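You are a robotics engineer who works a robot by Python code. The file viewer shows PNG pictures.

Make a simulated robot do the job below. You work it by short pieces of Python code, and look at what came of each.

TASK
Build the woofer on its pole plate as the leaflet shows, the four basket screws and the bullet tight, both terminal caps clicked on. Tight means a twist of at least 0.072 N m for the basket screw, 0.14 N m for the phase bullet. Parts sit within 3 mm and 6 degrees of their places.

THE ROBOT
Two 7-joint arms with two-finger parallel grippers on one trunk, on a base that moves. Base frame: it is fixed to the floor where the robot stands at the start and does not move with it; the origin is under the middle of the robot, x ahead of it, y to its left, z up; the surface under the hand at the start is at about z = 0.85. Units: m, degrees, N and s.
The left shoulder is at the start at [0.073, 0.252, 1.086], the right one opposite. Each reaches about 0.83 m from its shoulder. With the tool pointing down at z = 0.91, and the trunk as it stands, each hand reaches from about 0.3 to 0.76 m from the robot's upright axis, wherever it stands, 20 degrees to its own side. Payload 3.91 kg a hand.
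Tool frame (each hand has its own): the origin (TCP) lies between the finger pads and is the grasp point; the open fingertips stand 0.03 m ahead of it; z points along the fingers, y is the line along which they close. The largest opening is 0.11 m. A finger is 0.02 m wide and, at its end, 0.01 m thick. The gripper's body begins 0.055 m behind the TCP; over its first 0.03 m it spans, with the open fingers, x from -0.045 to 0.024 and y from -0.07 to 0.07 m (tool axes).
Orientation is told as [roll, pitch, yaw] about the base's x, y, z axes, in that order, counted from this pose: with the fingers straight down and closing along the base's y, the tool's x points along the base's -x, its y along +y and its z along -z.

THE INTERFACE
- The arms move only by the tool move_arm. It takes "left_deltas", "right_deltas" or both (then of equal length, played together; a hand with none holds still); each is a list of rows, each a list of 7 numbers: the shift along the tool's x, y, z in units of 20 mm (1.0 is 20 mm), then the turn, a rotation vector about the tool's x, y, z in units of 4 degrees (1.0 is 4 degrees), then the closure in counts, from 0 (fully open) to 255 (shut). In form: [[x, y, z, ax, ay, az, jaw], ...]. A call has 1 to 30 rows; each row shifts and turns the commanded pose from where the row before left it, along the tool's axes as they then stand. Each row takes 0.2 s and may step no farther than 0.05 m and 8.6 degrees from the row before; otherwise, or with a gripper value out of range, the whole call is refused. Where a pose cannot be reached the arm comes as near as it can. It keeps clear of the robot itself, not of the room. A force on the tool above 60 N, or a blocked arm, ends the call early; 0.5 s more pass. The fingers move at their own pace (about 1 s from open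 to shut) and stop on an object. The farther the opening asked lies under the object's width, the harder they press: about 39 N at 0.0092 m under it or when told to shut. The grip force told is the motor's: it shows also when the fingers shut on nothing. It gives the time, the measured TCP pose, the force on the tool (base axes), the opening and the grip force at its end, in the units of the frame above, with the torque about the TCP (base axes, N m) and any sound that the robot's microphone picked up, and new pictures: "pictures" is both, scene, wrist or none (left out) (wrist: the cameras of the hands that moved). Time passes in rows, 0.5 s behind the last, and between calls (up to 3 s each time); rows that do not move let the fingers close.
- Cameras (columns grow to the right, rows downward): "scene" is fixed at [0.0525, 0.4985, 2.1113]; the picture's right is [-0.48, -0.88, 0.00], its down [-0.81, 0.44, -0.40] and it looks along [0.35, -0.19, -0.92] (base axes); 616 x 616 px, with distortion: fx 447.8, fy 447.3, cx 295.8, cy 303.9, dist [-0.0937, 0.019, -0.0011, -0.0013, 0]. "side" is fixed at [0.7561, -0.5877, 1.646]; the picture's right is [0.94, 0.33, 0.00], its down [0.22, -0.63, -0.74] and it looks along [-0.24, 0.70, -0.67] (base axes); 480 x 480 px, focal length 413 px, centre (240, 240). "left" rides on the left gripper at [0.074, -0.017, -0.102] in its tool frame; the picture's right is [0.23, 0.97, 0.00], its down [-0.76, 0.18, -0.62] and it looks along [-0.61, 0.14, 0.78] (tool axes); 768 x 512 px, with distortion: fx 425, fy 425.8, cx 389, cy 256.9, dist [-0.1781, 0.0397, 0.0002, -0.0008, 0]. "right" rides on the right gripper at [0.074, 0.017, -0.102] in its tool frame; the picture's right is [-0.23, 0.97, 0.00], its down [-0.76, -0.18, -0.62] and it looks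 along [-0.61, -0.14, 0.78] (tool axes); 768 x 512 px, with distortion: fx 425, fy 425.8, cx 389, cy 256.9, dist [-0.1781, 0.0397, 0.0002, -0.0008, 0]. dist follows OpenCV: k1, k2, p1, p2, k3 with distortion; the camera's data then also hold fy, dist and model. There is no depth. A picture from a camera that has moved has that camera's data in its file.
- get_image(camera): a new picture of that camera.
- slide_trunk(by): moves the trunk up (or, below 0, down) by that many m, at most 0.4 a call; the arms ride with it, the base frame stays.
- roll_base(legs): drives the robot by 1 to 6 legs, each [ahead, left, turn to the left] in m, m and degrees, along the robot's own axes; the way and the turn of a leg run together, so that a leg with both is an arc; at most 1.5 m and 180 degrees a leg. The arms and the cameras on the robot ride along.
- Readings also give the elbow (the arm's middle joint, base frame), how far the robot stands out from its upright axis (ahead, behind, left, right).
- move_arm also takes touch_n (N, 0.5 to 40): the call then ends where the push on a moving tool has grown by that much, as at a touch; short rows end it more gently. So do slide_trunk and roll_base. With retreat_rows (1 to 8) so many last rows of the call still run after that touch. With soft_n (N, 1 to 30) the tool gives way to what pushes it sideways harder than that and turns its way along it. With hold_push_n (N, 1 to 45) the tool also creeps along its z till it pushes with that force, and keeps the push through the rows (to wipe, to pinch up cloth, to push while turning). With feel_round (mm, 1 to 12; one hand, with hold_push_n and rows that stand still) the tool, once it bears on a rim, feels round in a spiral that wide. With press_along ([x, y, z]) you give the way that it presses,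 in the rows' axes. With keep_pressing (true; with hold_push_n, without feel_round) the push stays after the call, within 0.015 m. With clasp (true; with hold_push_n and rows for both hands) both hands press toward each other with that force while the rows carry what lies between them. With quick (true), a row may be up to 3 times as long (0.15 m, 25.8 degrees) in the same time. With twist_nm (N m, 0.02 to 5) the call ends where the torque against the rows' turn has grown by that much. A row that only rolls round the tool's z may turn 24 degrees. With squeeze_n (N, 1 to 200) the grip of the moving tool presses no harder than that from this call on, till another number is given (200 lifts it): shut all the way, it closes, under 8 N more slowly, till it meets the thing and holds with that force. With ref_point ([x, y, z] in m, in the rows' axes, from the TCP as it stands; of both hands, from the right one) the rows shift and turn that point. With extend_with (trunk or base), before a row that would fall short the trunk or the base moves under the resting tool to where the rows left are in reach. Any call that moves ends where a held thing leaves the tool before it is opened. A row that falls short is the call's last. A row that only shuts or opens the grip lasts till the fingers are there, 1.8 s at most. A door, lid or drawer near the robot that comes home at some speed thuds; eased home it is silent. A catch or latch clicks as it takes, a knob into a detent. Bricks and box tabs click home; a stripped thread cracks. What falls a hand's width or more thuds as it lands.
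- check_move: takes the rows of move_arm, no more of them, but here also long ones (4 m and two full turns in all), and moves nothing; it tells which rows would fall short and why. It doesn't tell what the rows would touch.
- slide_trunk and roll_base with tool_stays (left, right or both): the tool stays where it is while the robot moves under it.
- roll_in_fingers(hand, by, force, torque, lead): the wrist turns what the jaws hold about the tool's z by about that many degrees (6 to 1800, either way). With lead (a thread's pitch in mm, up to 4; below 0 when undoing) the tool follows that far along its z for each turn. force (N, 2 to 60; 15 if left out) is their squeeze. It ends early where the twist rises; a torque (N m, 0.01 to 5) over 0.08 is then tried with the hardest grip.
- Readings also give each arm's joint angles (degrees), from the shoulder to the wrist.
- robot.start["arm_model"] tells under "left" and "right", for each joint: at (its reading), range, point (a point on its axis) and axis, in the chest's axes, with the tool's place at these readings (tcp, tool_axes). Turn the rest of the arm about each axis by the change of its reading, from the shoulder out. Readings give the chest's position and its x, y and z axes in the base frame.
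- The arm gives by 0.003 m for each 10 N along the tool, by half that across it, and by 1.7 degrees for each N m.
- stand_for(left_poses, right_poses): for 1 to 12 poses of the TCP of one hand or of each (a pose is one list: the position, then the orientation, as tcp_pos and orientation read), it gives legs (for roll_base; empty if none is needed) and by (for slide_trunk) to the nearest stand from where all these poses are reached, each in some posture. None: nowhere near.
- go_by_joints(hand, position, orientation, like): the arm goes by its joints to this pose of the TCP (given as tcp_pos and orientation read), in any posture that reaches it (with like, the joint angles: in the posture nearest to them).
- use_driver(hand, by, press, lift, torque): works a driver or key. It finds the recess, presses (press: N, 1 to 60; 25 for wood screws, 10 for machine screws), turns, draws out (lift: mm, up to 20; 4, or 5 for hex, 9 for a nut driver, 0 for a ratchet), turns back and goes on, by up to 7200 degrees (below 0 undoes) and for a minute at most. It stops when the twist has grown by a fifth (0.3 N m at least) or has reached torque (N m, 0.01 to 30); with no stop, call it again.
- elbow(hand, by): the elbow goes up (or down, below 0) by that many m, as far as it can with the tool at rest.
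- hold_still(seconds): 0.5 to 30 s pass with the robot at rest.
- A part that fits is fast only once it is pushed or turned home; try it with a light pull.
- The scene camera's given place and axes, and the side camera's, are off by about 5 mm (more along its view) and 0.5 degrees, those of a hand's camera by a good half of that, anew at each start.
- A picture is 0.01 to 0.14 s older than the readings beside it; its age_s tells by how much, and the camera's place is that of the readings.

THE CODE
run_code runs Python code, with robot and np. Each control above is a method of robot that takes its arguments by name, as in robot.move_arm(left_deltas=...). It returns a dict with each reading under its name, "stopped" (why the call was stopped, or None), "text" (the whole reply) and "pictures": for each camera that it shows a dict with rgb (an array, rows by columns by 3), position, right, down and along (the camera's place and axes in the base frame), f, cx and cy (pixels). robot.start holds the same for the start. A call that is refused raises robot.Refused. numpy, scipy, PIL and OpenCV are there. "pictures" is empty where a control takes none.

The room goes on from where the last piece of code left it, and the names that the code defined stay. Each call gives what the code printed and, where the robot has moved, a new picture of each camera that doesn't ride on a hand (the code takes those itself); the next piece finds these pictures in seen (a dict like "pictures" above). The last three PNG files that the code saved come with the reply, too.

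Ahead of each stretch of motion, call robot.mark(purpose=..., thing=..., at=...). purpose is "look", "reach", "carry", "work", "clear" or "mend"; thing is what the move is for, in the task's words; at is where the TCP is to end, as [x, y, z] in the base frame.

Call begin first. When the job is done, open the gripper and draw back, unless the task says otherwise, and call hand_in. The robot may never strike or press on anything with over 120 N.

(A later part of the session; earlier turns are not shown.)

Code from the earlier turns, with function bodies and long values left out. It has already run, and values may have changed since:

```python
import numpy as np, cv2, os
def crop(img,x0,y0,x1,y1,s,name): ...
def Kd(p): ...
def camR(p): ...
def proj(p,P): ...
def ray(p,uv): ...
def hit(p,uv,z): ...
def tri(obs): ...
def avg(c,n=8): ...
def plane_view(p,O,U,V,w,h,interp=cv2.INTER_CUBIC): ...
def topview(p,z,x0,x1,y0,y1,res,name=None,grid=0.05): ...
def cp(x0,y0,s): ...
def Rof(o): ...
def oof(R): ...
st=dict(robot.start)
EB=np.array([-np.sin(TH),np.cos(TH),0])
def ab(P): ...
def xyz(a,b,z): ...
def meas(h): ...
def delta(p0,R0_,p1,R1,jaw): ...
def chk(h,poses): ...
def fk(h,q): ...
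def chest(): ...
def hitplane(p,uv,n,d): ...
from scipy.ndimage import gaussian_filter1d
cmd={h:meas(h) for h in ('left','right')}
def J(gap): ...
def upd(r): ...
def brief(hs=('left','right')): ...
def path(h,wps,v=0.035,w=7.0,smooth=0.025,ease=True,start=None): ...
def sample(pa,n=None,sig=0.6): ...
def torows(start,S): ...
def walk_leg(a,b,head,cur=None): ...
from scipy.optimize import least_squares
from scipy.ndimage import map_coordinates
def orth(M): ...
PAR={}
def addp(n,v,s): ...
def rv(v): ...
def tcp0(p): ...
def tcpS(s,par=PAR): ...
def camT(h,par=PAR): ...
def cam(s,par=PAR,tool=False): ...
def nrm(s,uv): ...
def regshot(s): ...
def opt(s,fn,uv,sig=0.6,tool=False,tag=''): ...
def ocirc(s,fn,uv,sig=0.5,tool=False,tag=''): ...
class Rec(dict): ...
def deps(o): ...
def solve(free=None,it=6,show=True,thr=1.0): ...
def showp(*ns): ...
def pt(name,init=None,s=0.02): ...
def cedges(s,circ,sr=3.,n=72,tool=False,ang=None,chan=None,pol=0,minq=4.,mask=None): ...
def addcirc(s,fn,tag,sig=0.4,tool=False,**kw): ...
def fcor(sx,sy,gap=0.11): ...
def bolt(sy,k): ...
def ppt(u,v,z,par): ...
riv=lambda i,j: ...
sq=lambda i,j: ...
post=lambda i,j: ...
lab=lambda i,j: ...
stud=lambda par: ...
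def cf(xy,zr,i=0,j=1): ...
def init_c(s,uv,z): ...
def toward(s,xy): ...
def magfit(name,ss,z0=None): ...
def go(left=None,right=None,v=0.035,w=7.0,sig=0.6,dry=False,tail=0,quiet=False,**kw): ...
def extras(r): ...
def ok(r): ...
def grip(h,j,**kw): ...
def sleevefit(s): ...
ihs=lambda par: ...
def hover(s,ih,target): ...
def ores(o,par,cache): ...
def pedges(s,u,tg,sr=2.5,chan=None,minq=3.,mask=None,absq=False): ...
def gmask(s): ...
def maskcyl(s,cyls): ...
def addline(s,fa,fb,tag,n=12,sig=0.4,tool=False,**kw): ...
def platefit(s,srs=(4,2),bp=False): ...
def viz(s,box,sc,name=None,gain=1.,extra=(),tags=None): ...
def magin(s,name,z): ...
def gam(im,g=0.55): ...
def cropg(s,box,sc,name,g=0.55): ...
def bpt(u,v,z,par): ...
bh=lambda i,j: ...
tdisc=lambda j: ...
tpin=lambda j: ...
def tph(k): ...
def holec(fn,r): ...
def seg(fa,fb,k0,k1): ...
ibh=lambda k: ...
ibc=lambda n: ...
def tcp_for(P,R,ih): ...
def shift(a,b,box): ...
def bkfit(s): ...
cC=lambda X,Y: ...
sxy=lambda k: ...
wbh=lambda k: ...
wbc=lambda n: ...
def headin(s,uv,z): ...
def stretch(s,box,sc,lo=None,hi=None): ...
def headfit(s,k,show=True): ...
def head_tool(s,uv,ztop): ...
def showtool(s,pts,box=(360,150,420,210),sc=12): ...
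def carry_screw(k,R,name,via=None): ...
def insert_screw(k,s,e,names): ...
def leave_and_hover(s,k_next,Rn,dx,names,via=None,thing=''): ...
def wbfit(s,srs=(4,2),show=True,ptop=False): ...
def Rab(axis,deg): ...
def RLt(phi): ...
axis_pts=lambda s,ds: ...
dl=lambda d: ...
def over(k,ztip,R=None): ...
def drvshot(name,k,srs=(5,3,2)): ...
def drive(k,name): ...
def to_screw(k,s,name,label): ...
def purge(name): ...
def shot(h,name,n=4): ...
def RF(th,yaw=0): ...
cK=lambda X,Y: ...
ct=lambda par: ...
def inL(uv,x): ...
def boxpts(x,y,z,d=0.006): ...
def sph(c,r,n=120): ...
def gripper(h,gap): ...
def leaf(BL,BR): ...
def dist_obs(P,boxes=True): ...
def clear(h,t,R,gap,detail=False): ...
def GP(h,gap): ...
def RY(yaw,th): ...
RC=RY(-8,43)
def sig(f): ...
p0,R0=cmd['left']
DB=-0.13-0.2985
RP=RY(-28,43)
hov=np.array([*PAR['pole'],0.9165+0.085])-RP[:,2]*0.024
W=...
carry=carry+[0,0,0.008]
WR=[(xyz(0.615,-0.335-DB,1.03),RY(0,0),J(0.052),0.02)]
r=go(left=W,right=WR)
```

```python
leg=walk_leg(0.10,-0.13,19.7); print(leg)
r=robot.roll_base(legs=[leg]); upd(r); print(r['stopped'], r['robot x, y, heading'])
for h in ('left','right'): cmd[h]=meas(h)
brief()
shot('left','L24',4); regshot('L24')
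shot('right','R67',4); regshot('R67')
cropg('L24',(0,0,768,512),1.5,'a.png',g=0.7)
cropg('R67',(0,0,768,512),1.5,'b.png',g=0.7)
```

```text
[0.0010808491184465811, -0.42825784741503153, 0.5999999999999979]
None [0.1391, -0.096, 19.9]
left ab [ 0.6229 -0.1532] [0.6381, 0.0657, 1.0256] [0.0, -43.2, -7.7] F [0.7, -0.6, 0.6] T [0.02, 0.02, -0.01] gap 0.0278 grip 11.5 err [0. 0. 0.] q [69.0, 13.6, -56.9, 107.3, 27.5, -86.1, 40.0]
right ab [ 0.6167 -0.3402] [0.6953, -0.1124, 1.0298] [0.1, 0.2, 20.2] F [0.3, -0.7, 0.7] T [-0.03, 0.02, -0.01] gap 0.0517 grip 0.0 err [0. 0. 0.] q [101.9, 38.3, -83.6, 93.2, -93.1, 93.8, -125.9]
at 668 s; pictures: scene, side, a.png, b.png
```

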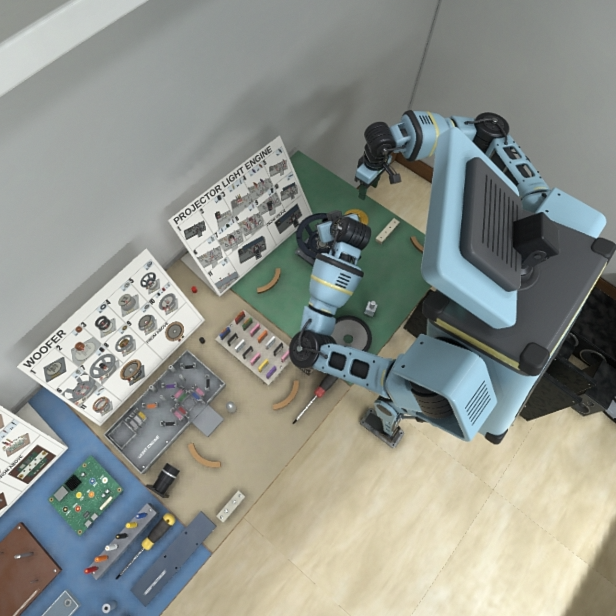

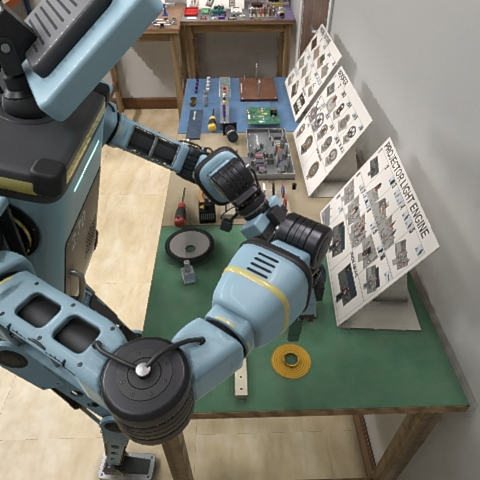

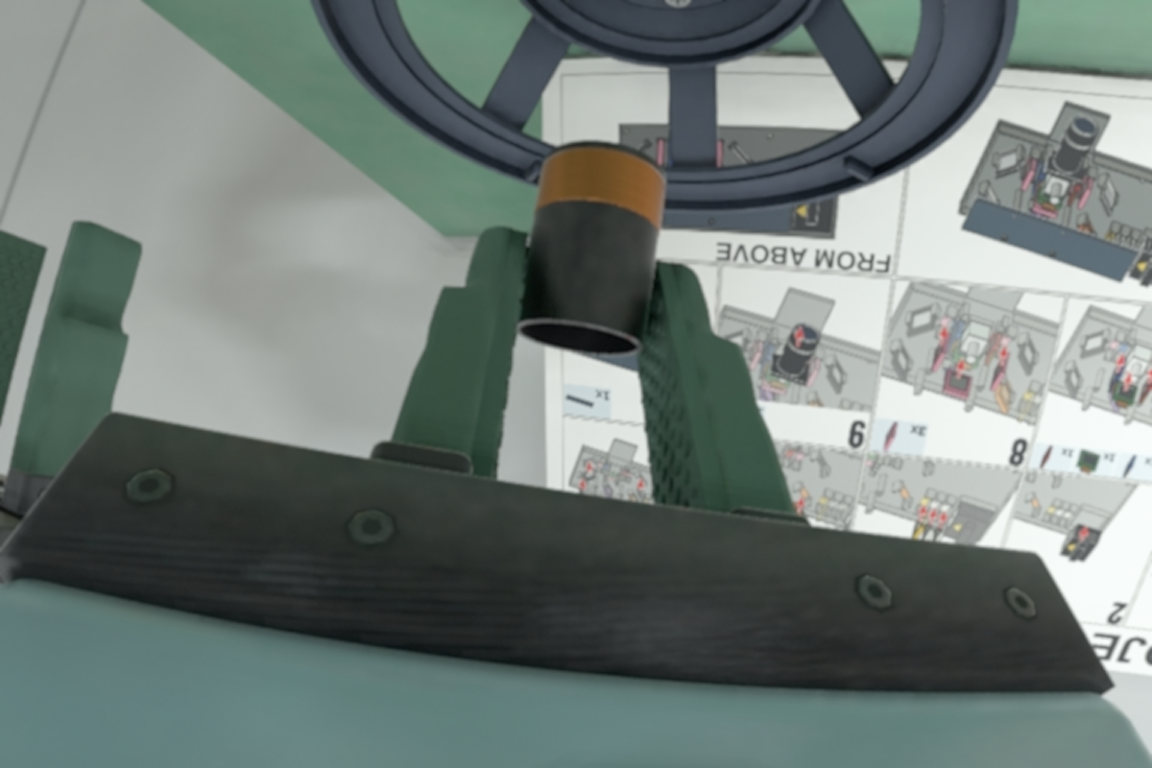

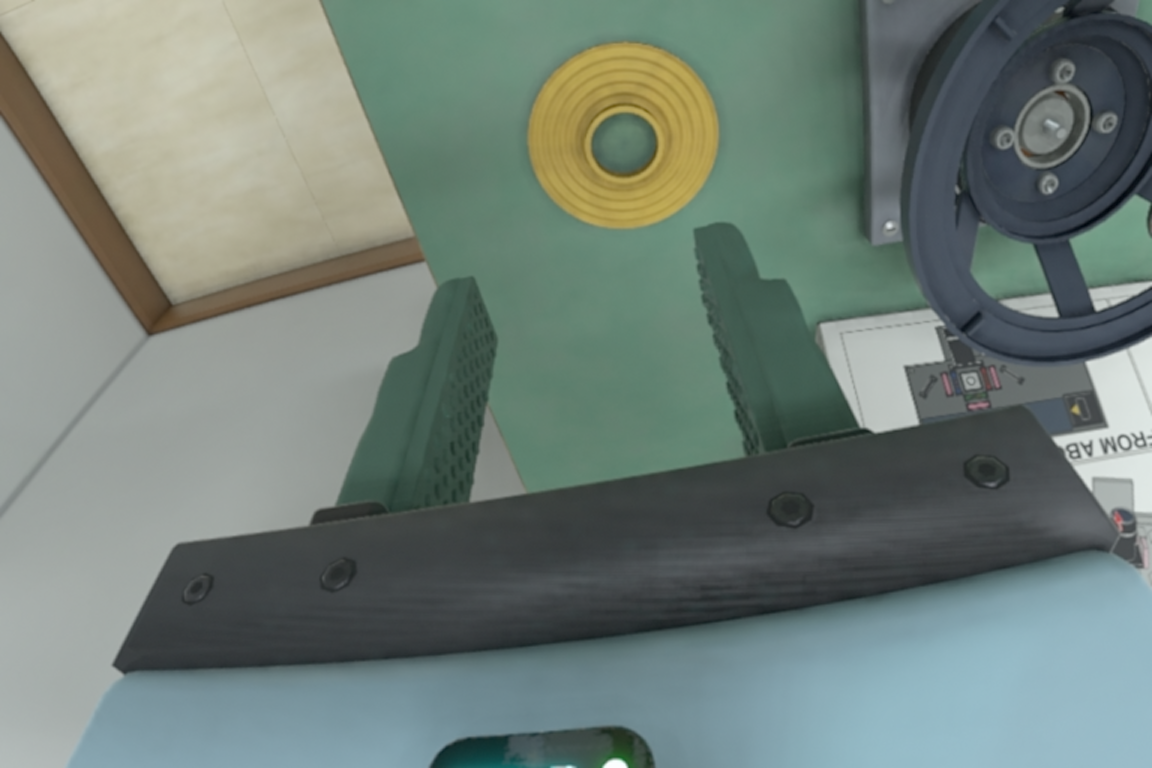

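```python
print(cf('coil','coil_d')(PAR))
import dis
g=globals()
print([k for k,v in g.items() if callable(v) and hasattr(v,'__code__')])
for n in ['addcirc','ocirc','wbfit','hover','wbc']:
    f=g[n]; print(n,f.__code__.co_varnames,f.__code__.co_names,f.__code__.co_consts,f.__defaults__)
for k in ['wb','wby','collar','pt_d','bk_rim','bk_in','bk_step','bk_cup','bk_cupin','bk_floor','bk_ch','spider_d','stud','term','cone_o','cone_g','cone_h']: print(k,PAR[k])
print(cam('L24').keys())
```

```text
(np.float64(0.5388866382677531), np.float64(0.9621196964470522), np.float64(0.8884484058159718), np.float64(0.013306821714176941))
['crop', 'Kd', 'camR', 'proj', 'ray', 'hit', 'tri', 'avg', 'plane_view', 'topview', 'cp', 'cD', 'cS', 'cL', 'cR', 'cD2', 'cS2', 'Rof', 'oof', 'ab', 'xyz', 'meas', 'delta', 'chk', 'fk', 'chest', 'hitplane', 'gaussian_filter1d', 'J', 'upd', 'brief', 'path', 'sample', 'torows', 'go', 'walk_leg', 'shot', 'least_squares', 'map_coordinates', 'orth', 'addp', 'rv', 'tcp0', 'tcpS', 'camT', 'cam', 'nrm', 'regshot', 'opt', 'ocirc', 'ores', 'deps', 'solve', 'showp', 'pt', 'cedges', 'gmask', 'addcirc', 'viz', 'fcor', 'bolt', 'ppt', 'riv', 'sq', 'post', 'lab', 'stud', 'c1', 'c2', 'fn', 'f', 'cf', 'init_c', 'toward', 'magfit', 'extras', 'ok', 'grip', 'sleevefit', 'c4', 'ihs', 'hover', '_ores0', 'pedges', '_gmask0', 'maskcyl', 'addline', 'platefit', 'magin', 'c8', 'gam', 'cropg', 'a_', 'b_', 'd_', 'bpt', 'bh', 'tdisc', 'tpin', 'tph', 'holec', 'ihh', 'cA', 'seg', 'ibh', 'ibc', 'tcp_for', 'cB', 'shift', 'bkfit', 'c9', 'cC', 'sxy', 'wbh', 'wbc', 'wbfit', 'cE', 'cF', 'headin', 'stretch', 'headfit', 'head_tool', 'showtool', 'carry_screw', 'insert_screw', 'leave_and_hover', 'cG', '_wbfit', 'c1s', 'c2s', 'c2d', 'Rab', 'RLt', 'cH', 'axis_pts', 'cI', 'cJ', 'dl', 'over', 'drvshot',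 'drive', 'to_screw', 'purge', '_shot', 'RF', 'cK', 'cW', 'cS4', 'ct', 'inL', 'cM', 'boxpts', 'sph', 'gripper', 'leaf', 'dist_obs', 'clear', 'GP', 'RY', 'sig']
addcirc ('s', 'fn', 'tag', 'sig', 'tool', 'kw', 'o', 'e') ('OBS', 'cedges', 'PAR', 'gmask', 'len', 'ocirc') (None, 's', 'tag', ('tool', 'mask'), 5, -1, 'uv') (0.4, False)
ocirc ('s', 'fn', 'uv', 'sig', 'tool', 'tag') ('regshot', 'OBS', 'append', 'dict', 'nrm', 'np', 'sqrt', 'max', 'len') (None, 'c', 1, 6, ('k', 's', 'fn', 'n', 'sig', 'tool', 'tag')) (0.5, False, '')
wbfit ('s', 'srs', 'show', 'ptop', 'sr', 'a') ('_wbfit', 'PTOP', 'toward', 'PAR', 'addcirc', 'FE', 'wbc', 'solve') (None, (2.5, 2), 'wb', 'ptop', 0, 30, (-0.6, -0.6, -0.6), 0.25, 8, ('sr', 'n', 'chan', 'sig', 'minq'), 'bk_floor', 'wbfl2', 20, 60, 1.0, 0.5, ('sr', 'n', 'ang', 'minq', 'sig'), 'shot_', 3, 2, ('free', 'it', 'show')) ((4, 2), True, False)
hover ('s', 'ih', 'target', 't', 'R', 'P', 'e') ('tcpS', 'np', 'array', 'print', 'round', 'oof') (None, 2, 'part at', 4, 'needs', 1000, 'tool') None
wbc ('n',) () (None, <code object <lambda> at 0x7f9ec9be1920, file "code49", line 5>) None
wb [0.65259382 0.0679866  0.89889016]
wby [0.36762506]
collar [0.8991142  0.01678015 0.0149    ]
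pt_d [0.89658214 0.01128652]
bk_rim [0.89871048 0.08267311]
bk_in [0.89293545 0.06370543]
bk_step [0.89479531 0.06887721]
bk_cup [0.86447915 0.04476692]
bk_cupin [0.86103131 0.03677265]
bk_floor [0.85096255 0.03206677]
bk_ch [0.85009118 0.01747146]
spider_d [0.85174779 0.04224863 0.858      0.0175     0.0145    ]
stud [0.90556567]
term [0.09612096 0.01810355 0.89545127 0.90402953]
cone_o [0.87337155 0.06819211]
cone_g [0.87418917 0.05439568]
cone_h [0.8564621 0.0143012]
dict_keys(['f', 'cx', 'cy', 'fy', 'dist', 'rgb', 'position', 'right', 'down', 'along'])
at 668 s; pictures: none, as the robot has not moved
```

```python
import cv2
from PIL import Image, ImageDraw
def circ3(c,n,r,a0=0,a1=360,N=40,ref=None):
    n=np.array(n,float);n/=np.linalg.norm(n)
    ref=np.array([1.,0,0]) if ref is None else np.array(ref,float)
    u=ref-n*(ref@n);u/=np.linalg.norm(u);v=np.cross(n,u)
    t=np.radians(np.linspace(a0,a1,N))
    return np.array(c)+r*(np.outer(np.cos(t),u)+np.outer(np.sin(t),v))
def limb(cpos,c,n,r,s0,s1,side,N=10):
    n=np.array(n,float);n/=np.linalg.norm(n)
    d=cpos-c;d=d-n*(d@n);D=np.linalg.norm(d);u=d/D;v=np.cross(n,u)
    ca=r/D;sa=np.sqrt(1-ca*ca)*side
    return np.array(c)+r*(ca*u+sa*v)+np.outer(np.linspace(s0,s1,N),n)
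def P2(c,P): return np.array(proj(c,np.asarray(P,float))).reshape(-1,2)
def findedges(c,P,sr,sign=0,chan=None,minq=2.0):
    uv=P2(c,P);T=np.gradient(uv,axis=0);T/=np.linalg.norm(T,axis=1)[:,None]+1e-9
    Nn=np.stack([-T[:,1],T[:,0]],1)
    im=c['rgb'].astype(float)
    ss=np.arange(-sr-1.5,sr+1.51,0.25);out=[]
    for i in range(len(uv)):
        if not(3<uv[i,0]<im.shape[1]-4 and 3<uv[i,1]<im.shape[0]-4): continue
        pr=np.zeros((len(ss),3))
        for dt in (-1,0,1):
            q=uv[i]+dt*T[i]+np.outer(ss,Nn[i])
            pr+=np.stack([map_coordinates(im[:,:,k],[q[:,1],q[:,0]],order=1,mode='nearest') for k in range(3)],1)/3
        gd=gaussian_filter1d(pr,2,axis=0,order=1)*4
        if chan is None: gq=np.linalg.norm(gd,axis=1)
        else:
            gq=gd@np.array(chan,float); gq=np.abs(gq) if sign==0 else gq*sign
        gq[:6]=0;gq[-6:]=0
        k=np.argmax(gq)
        if gq[k]<minq or k<=6 or k>=len(ss)-7: continue
        d=0.5*(gq[k-1]-gq[k+1])/(gq[k-1]-2*gq[k]+gq[k+1]-1e-12)
        out.append((i,uv[i]+(ss[k]+d*0.25)*Nn[i],Nn[i]))
    return out
def fitc(items,x0,sx,srs=(4,2.5,1.5),show=True):
    x0=np.array(x0,float);sx=np.array(sx,float);x=x0.copy()
    for sr in srs:
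        E=[findedges(it['c'],it['fn'](x),sr*it.get('k',1),it.get('sign',0),it.get('chan'),it.get('minq',2.0)) for it in items]
        def res(y,split=False):
            x=x0+y*sx;o=[]
            for it,e in zip(items,E):
                if not e: o.append(np.zeros(0));continue
                uv=P2(it['c'],it['fn'](x));I=[a[0] for a in e]
                o.append(np.sum((np.array([a[1] for a in e])-uv[I])*np.array([a[2] for a in e]),1)/it.get('sig',0.4))
            if split: return o
            return np.concatenate(o+[y])
        s=least_squares(res,(x-x0)/sx,loss='soft_l1');x=x0+s.x*sx
    if show:
        for it,o in zip(items,res(s.x,True)):
            o=o*it.get('sig',0.4)
            print('  ',it.get('tag',''),len(o),'mean %.2f sd %.2f'%(o.mean(),o.std()) if len(o) else '')
    try: sd=np.sqrt(np.diag(np.linalg.inv(s.jac.T@s.jac)))*sx
    except: sd=sx
    fitc.E=E
    return x,sd
def ovl(c,curves,box,sc,name,g=0.7,pts=()):
    x0,y0,x1,y1=box
    im=(255*(np.clip(c['rgb'][y0:y1,x0:x1].astype(float),0,255)/255)**g).astype(np.uint8)
    im=Image.fromarray(im).resize((int((x1-x0)*sc),int((y1-y0)*sc)),Image.BICUBIC);d=ImageDraw.Draw(im)
    for P in curves:
        for u,v in P2(c,P):
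            X=(u-x0+0.5)*sc;Y=(v-y0+0.5)*sc;d.ellipse([X-1,Y-1,X+1,Y+1],fill=(255,0,0))
    for u,v in pts:
        X=(u-x0+0.5)*sc;Y=(v-y0+0.5)*sc;d.ellipse([X-1,Y-1,X+1,Y+1],fill=(0,255,255))
    if name: im.save(name)
    return im
def epts(): return [a[1] for e in fitc.E for a in e]
ctl=cam('L24',tool=True); print(ctl['position'])
up0=RC.T@np.array([0,0,1.]); print(up0)
def coilax(x):
    n=up0+x[3]*np.array([0,1,0])+x[4]*np.cross(up0,[0,1,0]); return n/np.linalg.norm(n)
# x: bottom centre(3), tilt(2), r former, r winding, height, z winding top
x0=[*(np.array([0,0,0.024])-up0*0.0302),0,0,0.0138,0.0141,0.039,0.012]
def coil_items(c):
    cp_=c['position']
    return [dict(c=c,tag='top near',fn=lambda x:circ3(x[:3]+coilax(x)*x[7],coilax(x),x[5],-75,75,25,cp_-x[:3])),
     dict(c=c,tag='top far',fn=lambda x:circ3(x[:3]+coilax(x)*x[7],coilax(x),x[5],110,250,25,cp_-x[:3])),
     dict(c=c,tag='bot',fn=lambda x:circ3(x[:3],coilax(x),x[5],-70,70,25,cp_-x[:3])),
     dict(c=c,tag='wtop',fn=lambda x:circ3(x[:3]+coilax(x)*x[8],coilax(x),x[6],-65,65,25,cp_-x[:3])),
     dict(c=c,tag='wl',fn=lambda x:limb(cp_,x[:3],coilax(x),x[6],0.003,0.010,1,8)),
     dict(c=c,tag='wr',fn=lambda x:limb(cp_,x[:3],coilax(x),x[6],0.003,0.010,-1,8)),
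     dict(c=c,tag='fl',fn=lambda x:limb(cp_,x[:3],coilax(x),x[5],0.014,0.020,1,6)),
     dict(c=c,tag='fr',fn=lambda x:limb(cp_,x[:3],coilax(x),x[5],0.014,0.020,-1,6))]
c23=cam('L23',tool=True)
its=coil_items(c23)
ovl(c23,[i['fn'](np.array(x0)) for i in its],(320,70,470,260),6,'a.png')
c21=cam('L22',tool=True)
ovl(c21,[i['fn'](np.array(x0)) for i in its],(320,70,470,260),6,'b.png')
```

```text
[ 0.07041688 -0.01687233 -0.09880615]
[-0.68199836  0.         -0.7313537 ]
at 668 s; pictures: a.png, b.png
```

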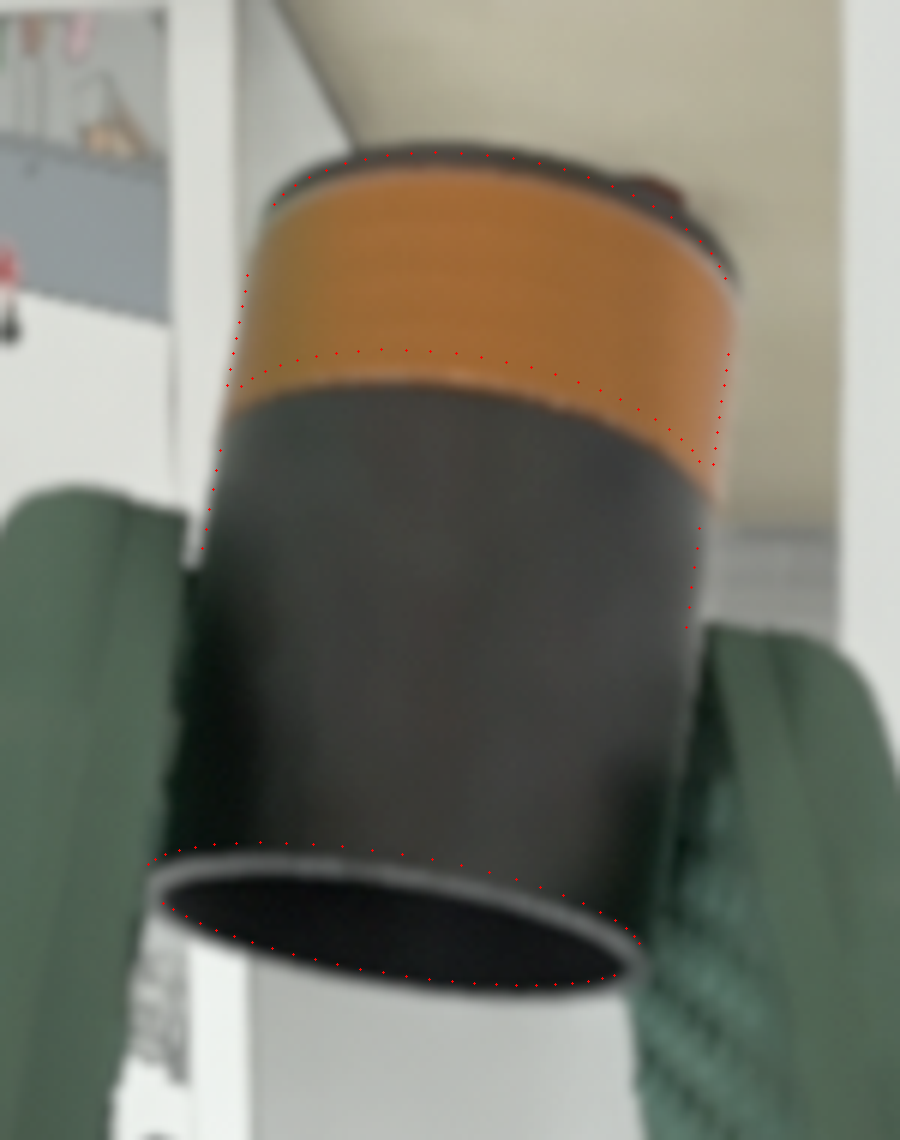

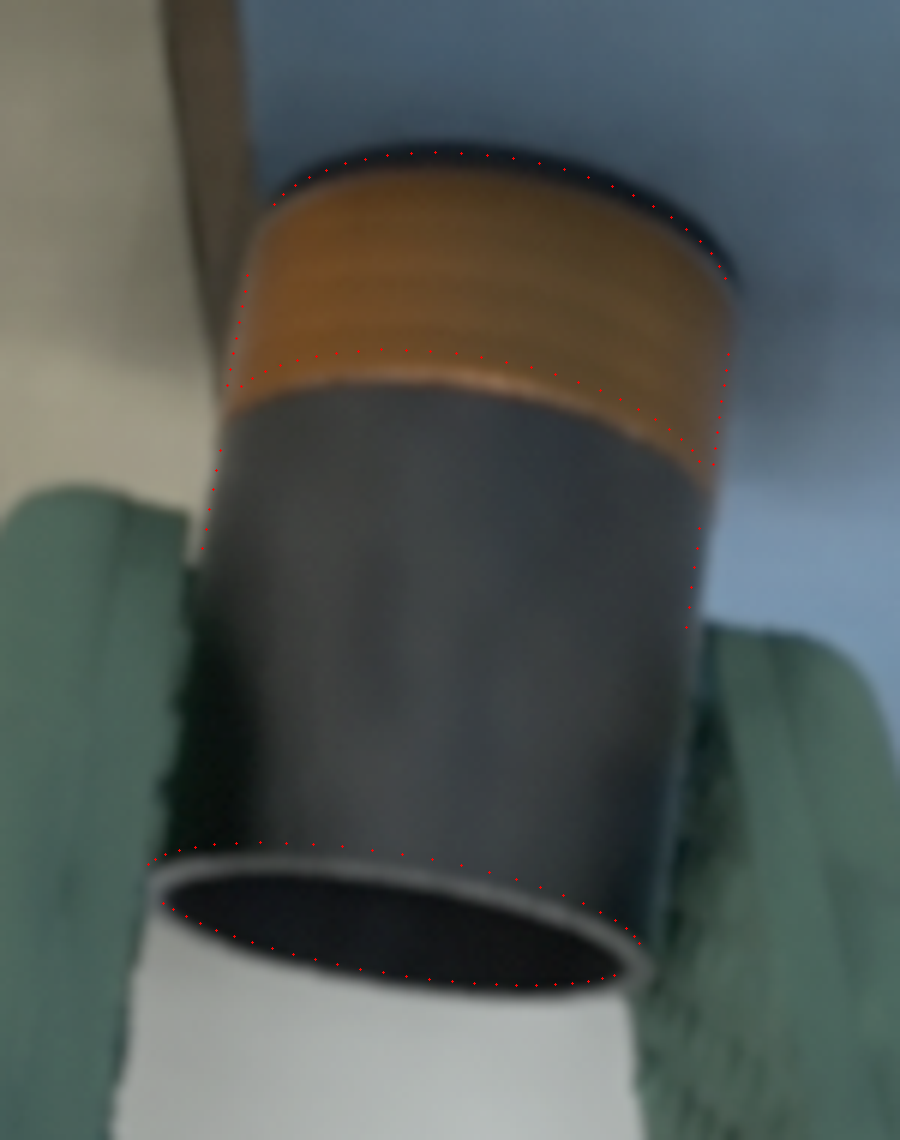

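```python
def coil_items2(c,get,sides=True):
    cp_=c['position']
    # get(x)-> bottom, axis, rf, rw, H, zw
    def F(k):
        def f(x):
            b,n,rf,rw,H,zw=get(x); ref=cp_-b
            return {'top near':lambda:circ3(b+n*H,n,rf-0.0008,-70,70,25,ref),'top far':lambda:circ3(b+n*H,n,rf,110,250,25,ref),
              'bot':lambda:circ3(b,n,rf,-65,65,25,ref),'wtop':lambda:circ3(b+n*zw,n,rw,-65,65,25,ref),
              'wl':lambda:limb(cp_,b,n,rw,0.003,0.011,1,8),'wr':lambda:limb(cp_,b,n,rw,0.003,0.011,-1,8),
              'fl':lambda:limb(cp_,b,n,rf,0.015,0.020,1,6),'fr':lambda:limb(cp_,b,n,rf,0.015,0.020,-1,6)}[k]()
        return f
    return [dict(c=c,tag=k,fn=F(k)) for k in ['top near','top far','bot','wtop','wl','wr','fl','fr']]
getw=lambda x:(x[:3],np.array([0,0,1.]),*x[3:7])
its=coil_items2(cam('L20'),getw)+coil_items2(cam('L21'),getw)
x,sd=fitc(its,[*PAR['coil'],0.8493,0.0139,0.0141,0.0395,0.0135],[.003,.003,.002,.001,.001,.002,.002])
print(np.round(x*1000,2),np.round(sd*1000,2))
t,R=tcpS('L21'); print('in tool (pre-grip)',R.T@(x[:3]-t), R.T@[0,0,1])
xw=x
gett=lambda x:(x[:3],coilax(x),*x[5:9])
its=coil_items2(cam('L23',tool=True),gett)
x,sd=fitc(its,[*(R.T@(xw[:3]-t)),0,0,*xw[3:7]],[.001,.002,.001,.03,.03,.00005,.00005,.0002,.0002])
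print(np.round(x*1000,2),np.round(sd*1000,2)); xc=x
ovl(cam('L23',tool=True),[i['fn'](x) for i in its],(320,70,470,260),6,'a.png',pts=epts())
```

```text
top near 25 mean -0.18 sd 0.28
   top far 25 mean -0.25 sd 0.37
   bot 24 mean 0.21 sd 0.41
   wtop 25 mean -0.02 sd 0.44
   wl 4 mean -0.94 sd 0.24
   wr 8 mean 0.66 sd 0.11
   fl 2 mean 0.81 sd 0.09
   fr 6 mean -0.87 sd 0.08
   top near 25 mean -0.31 sd 0.35
   top far 25 mean -0.41 sd 0.25
   bot 24 mean 0.07 sd 0.51
   wtop 24 mean 0.17 sd 0.40
   wl 4 mean 0.31 sd 0.08
   wr 8 mean -0.28 sd 0.18
   fl 5 mean 1.32 sd 0.02
   fr 0 
[536.43 960.84 850.37  13.06  13.97  40.    14.53] [0.23 0.09 0.15 0.05 0.05 0.09 0.07]
in tool (pre-grip) [0.02263503 0.0002084  0.04290656] [-6.81583299e-01 -1.77639773e-04 -7.31740511e-01]
   top near 25 mean -0.05 sd 0.18
   top far 25 mean -0.08 sd 0.26
   bot 22 mean 0.03 sd 0.36
   wtop 24 mean 0.02 sd 0.17
   wl 7 mean 0.18 sd 0.29
   wr 8 mean 0.32 sd 0.19
   fl 6 mean 0.22 sd 0.18
   fr 6 mean -0.45 sd 0.33
[ 22.33  -0.39  43.52   9.02 -24.8   13.68  13.92  39.88  13.88] [0.2  0.08 0.58 1.8  2.15 0.08 0.06 0.16 0.08]
at 668 s; pictures: a.png
```

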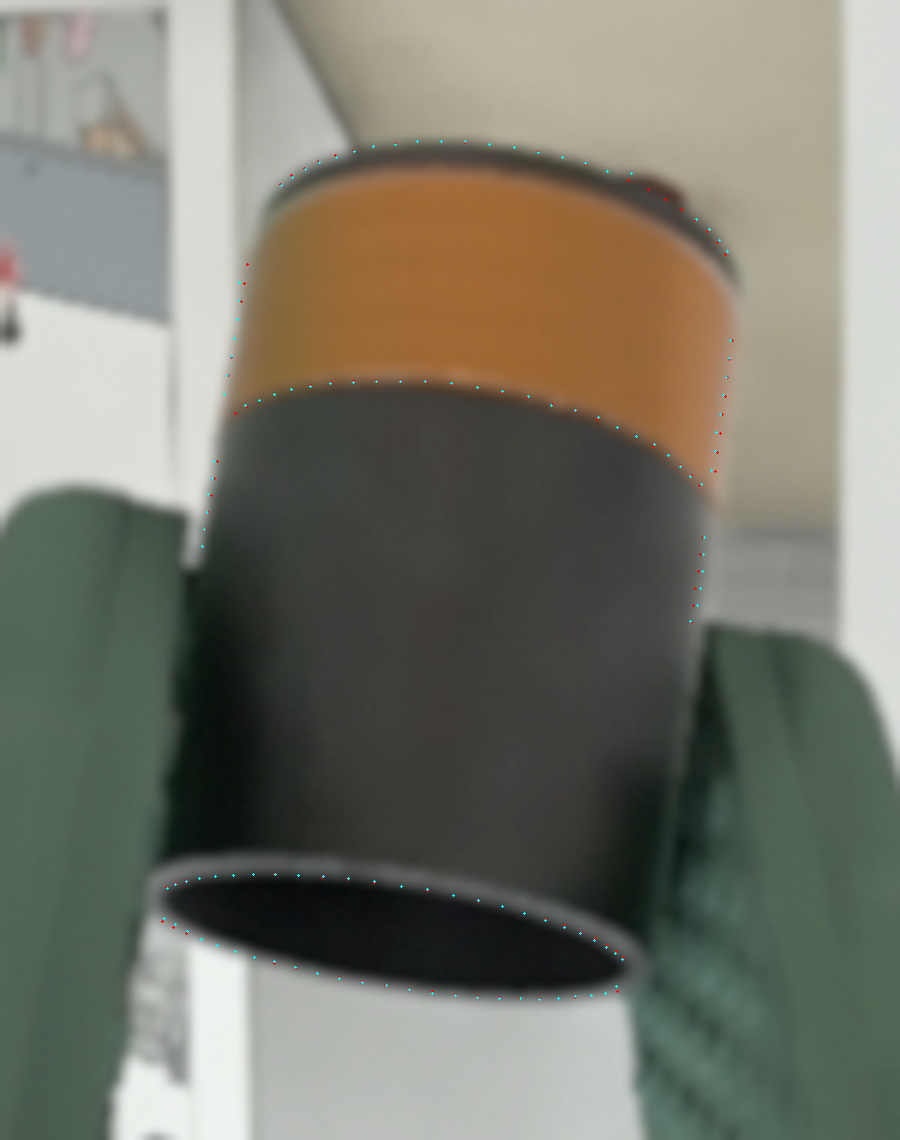

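```python
ihc=np.array([0.0222,-0.0002,0.0437])
T=tcp_for(np.array([*PAR['pole'],0.9135]),RP,ihc); print(T,ab(T))
p0=cmd['left'][0]
r=go(left=[(T+[0,0,0.045],RP,None,0.02),(T,RP,None,0.012)],touch_n=5)
print(r['stopped'])
shot('left','L25',4); regshot('L25')
shot('right','R68',4); regshot('R68')
cropg('L25',(130,0,670,300),2,'a.png',g=0.6)
cropg('R68',(580,0,768,200),5,'b.png',g=0.6)
```

```text
[0.63925278 0.06985266 0.96060052] [ 0.6254 -0.1497]
left ab [ 0.6255 -0.1499] [0.6394, 0.0697, 0.9612] [0.0, -43.4, -8.2] F [-0.7, -0.6, -0.2] T [0.02, -0.01, 0.0] gap 0.0278 grip 11.0 err [ 0.1 -0.2  0.6] q [62.9, 15.3, -59.5, 103.9, 22.9, -77.5, 38.9]
None
at 671 s; pictures: scene, side, a.png, b.png
```

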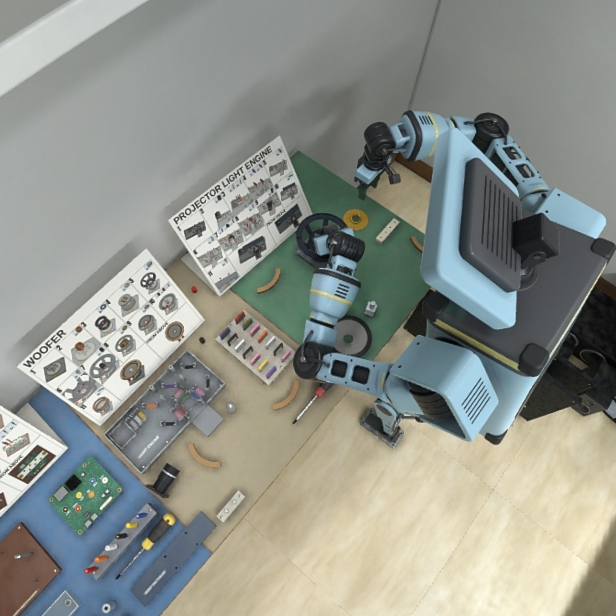

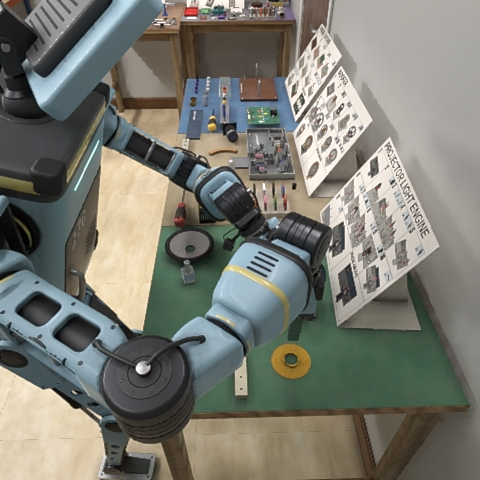

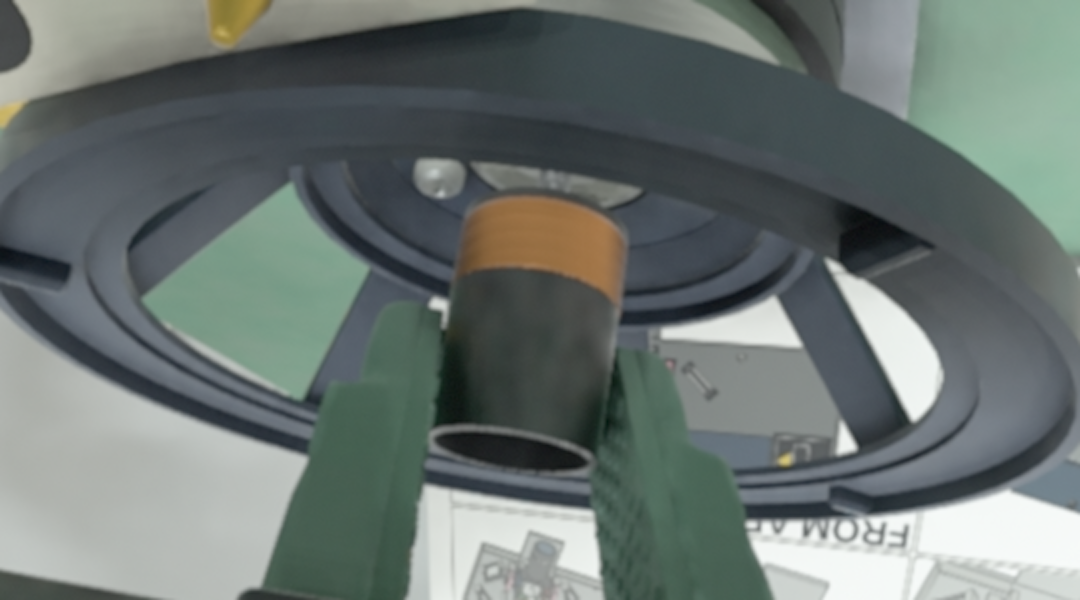

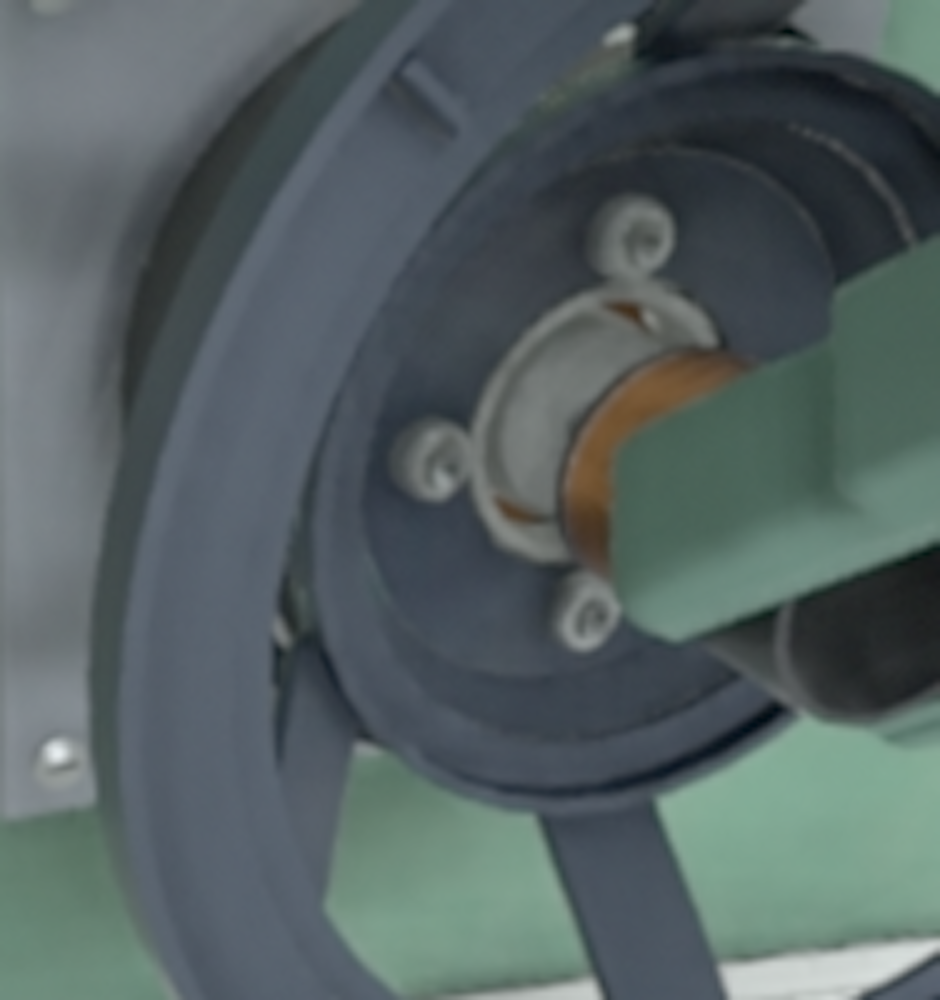

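```python
from scipy.spatial.transform import Rotation as Rot
DZ=PAR['wb'][2]-PAR['bk_floor'][0]
Z=np.array([0,0,1.])
def wc(key,xy=None):
    xy=PAR['wb'][:2] if xy is None else xy
    return np.array([*xy,PAR[key][0]+DZ]),PAR[key][1]
def xf(P,d,c0):
    # shift world points by d (3) and rotate about the camera by d[3:6]
    return (P-c0)@Rot.from_rotvec(d[3:6]).as_matrix().T+c0+d[:3]
cl=cam('L25');cr=cam('R68');cr0=cam('R67')
pc=np.array([*PAR['pole'],0])
def bcurves(c,spec):
    out=[]
    for key,a0,a1 in spec:
        if key=='col_o': C,r=pc+Z*PAR['collar'][0],PAR['collar'][1]
        elif key=='col_i': C,r=pc+Z*PAR['collar'][0],PAR['collar'][2]
        else: C,r=wc(key)
        out.append((key,circ3(C,Z,r,a0,a1,max(8,int(abs(a1-a0)/4)),c['position']-C)))
    return out
specL=[('bk_rim',100,150),('bk_rim',215,260),('bk_in',95,140),('bk_in',215,265),('bk_cup',110,155),('bk_cup',200,250),('col_o',100,150),('col_o',210,260)]
specR=[('bk_rim',-30,130),('bk_in',-30,120),('bk_cup',70,120),('col_o',0,360)]
ovl(cl,[b for a,b in bcurves(cl,specL)],(130,0,690,300),2,'a.png',g=0.6)
ovl(cr0,[b for a,b in bcurves(cr0,specR)],(580,0,768,260),4,'b.png',g=0.6)
t,R=tcpS('L25'); B=t+R@ihc; print(B-pc, R@up0)
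ovl(cr,[circ3(B,Z,0.0137),circ3(pc+Z*0.8991,Z,0.01678),circ3(B+Z*0.04,Z,0.0137)],(660,40,768,160),8,'c.png',g=0.6)
```

```text
[ 4.04680019e-04 -2.03026310e-04  9.13826520e-01] [-5.17234333e-03  7.93307863e-04  9.99986309e-01]
at 671 s; pictures: a.png, b.png, c.png
```

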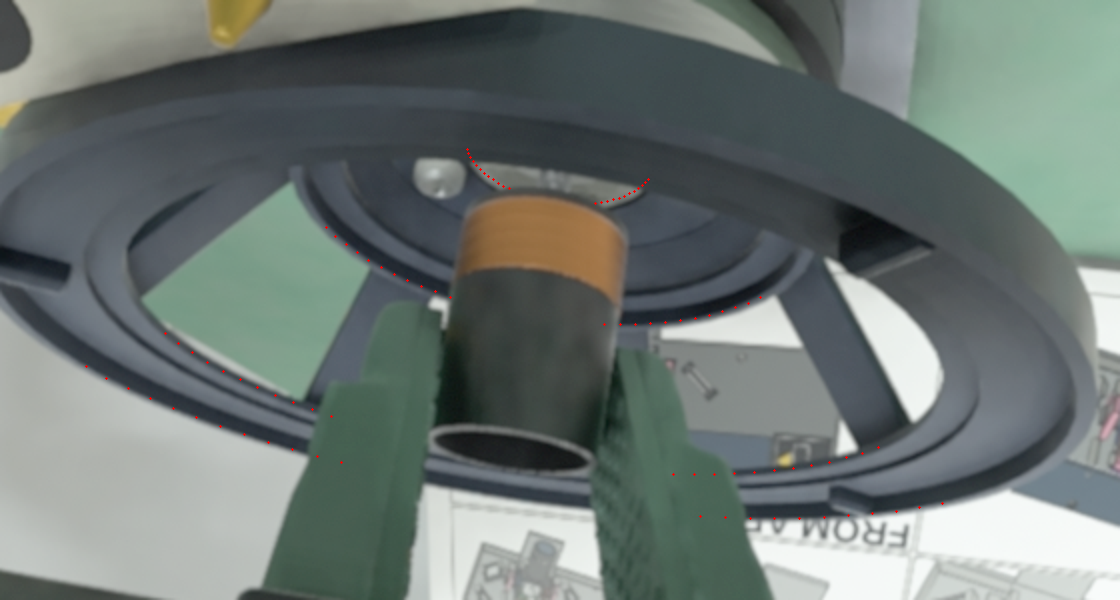

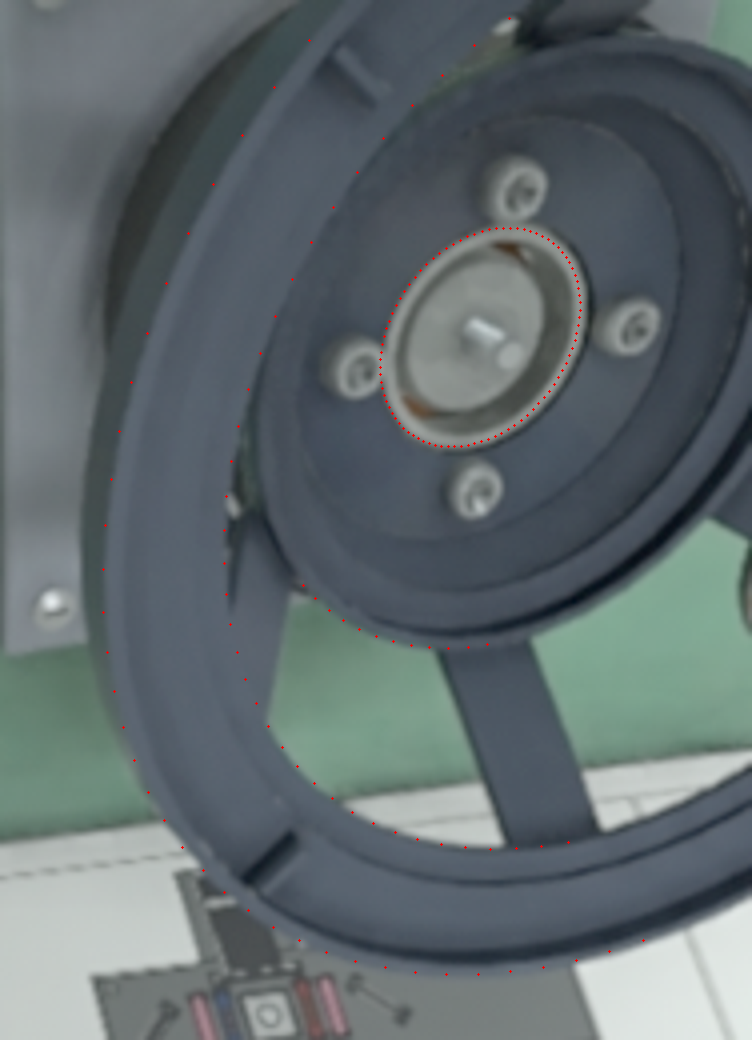

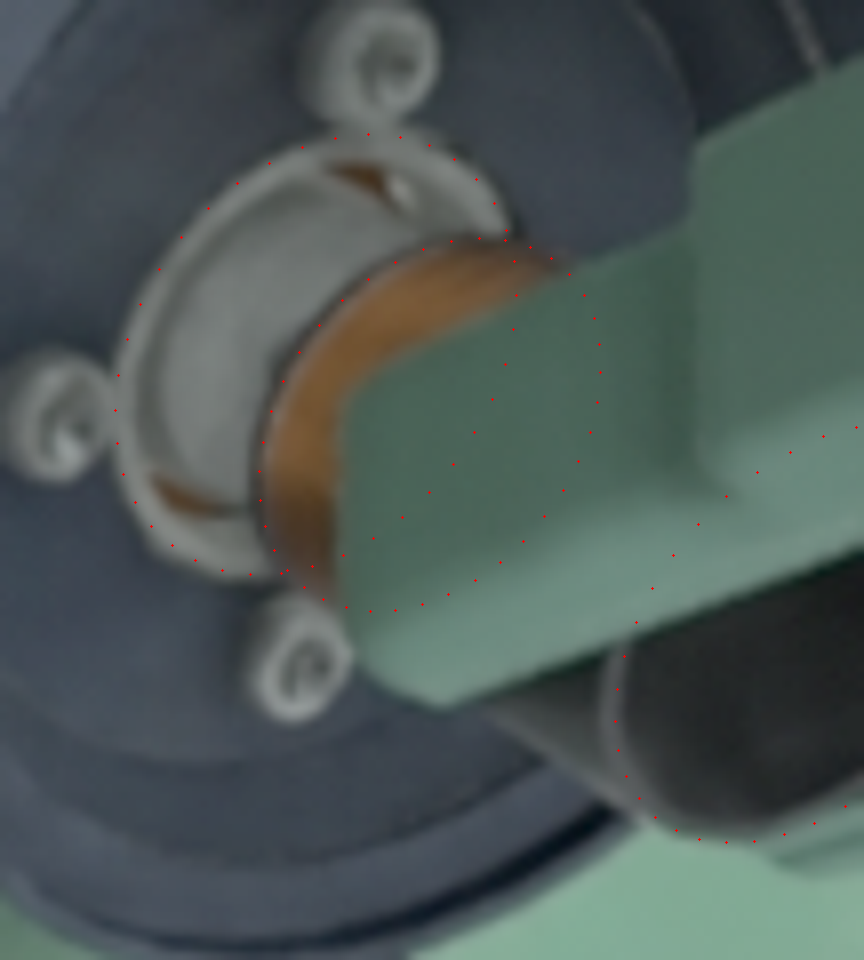

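```python
specL=[('bk_rim',80,135),('bk_rim',225,280),('bk_in',75,120),('bk_in',230,270),('bk_cup',110,150),('bk_cup',205,250),('col_o',115,145),('col_o',215,245)]
specR=[('bk_rim',60,130),('bk_in',60,130),('bk_cup',70,120),('col_o',-110,-20),('col_o',20,75)]
def mk(c,P,sl): return lambda x:xf(P,x[sl],c['position'])
sL=slice(5,11);sR=slice(11,17)
def ax(x): n=np.array([x[3],x[4],1.]);return n/np.linalg.norm(n)
its=[dict(c=cl,tag='L'+k,fn=mk(cl,P,sL),sig=0.3 if 'col' in k else 0.7) for k,P in bcurves(cl,specL)]+[dict(c=cr,tag='R'+k,fn=mk(cr,P,sR),sig=0.3 if 'col' in k else 0.7) for k,P in bcurves(cr,specR)]
gw=lambda x:(x[:3],ax(x),x[17],x[18],x[19],x[20])
for it in coil_items2(cl,gw):
    if it['tag'] in('top near','bot','wtop','wl','wr'):
        its.append(dict(c=cl,tag='L'+it['tag'],fn=(lambda f:lambda x:xf(f(x),x[sL],cl['position']))(it['fn']),k=0.7))
its.append(dict(c=cr,tag='Rbot',k=0.7,fn=lambda x:xf(circ3(x[:3],ax(x),x[17],-70,30,20,cr['position']-x[:3]),x[sR],cr['position']),chan=(-.5,-.5,-.5)))
its.append(dict(c=cr,tag='Rtop',k=0.7,fn=lambda x:xf(circ3(x[:3]+ax(x)*x[19],ax(x),x[17]-0.0008,-10,80,20,cr['position']-x[:3]),x[sR],cr['position'])))
x0=[*B,-0.005,0]+[0]*12+[0.0137,0.0139,0.0399,0.0139]
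x,sd=fitc(its,x0,[.001]*3+[.02]*2+([.001]*3+[.002]*3)*2+[.0001,.0001,.0003,.0003],srs=(3,2,1.5))
print('coil',np.round((x[:3]-pc)*1000,2),np.round(sd[:3]*1000,2),'tilt',np.degrees(x[3:5]),np.degrees(sd[3:5]))
print(np.round(x[5:]*1000,2))
ovl(cr,[i['fn'](x) for i in its if i['c'] is cr],(660,40,768,160),8,'c.png',g=0.6)
ovl(cl,[i['fn'](x) for i in its if i['c'] is cl],(310,60,480,250),5,'a.png',g=0.6)
```

```text
Lbk_rim 11 mean -0.44 sd 0.75
   Lbk_rim 12 mean -0.02 sd 0.31
   Lbk_in 9 mean 0.22 sd 0.11
   Lbk_in 10 mean -0.13 sd 0.09
   Lbk_cup 9 mean -0.66 sd 0.88
   Lbk_cup 9 mean 0.20 sd 0.40
   Lcol_o 8 mean -0.02 sd 0.48
   Lcol_o 8 mean -0.08 sd 0.16
   Rbk_rim 14 mean 0.13 sd 0.21
   Rbk_in 15 mean -0.43 sd 0.58
   Rbk_cup 10 mean 0.29 sd 0.16
   Rcol_o 20 mean 0.15 sd 0.50
   Rcol_o 10 mean 0.07 sd 0.22
   Ltop near 25 mean -0.01 sd 0.07
   Lbot 18 mean -0.02 sd 0.26
   Lwtop 24 mean -0.03 sd 0.25
   Lwl 5 mean -0.03 sd 0.36
   Lwr 8 mean -0.14 sd 0.15
   Rbot 19 mean 0.11 sd 0.22
   Rtop 15 mean -0.01 sd 0.22
coil [ 3.0000e-01 -5.0000e-02  9.1272e+02] [0.18 0.08 0.16] tilt [-0.48654174 -0.18060567] [0.33847068 0.10202473]
[ 1.68  0.14  1.37 -0.05  5.66  0.12 -0.05 -0.79  0.4   0.77 -0.16 -0.07
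 13.83 14.18 40.6  14.35]
at 671 s; pictures: c.png, a.png
```

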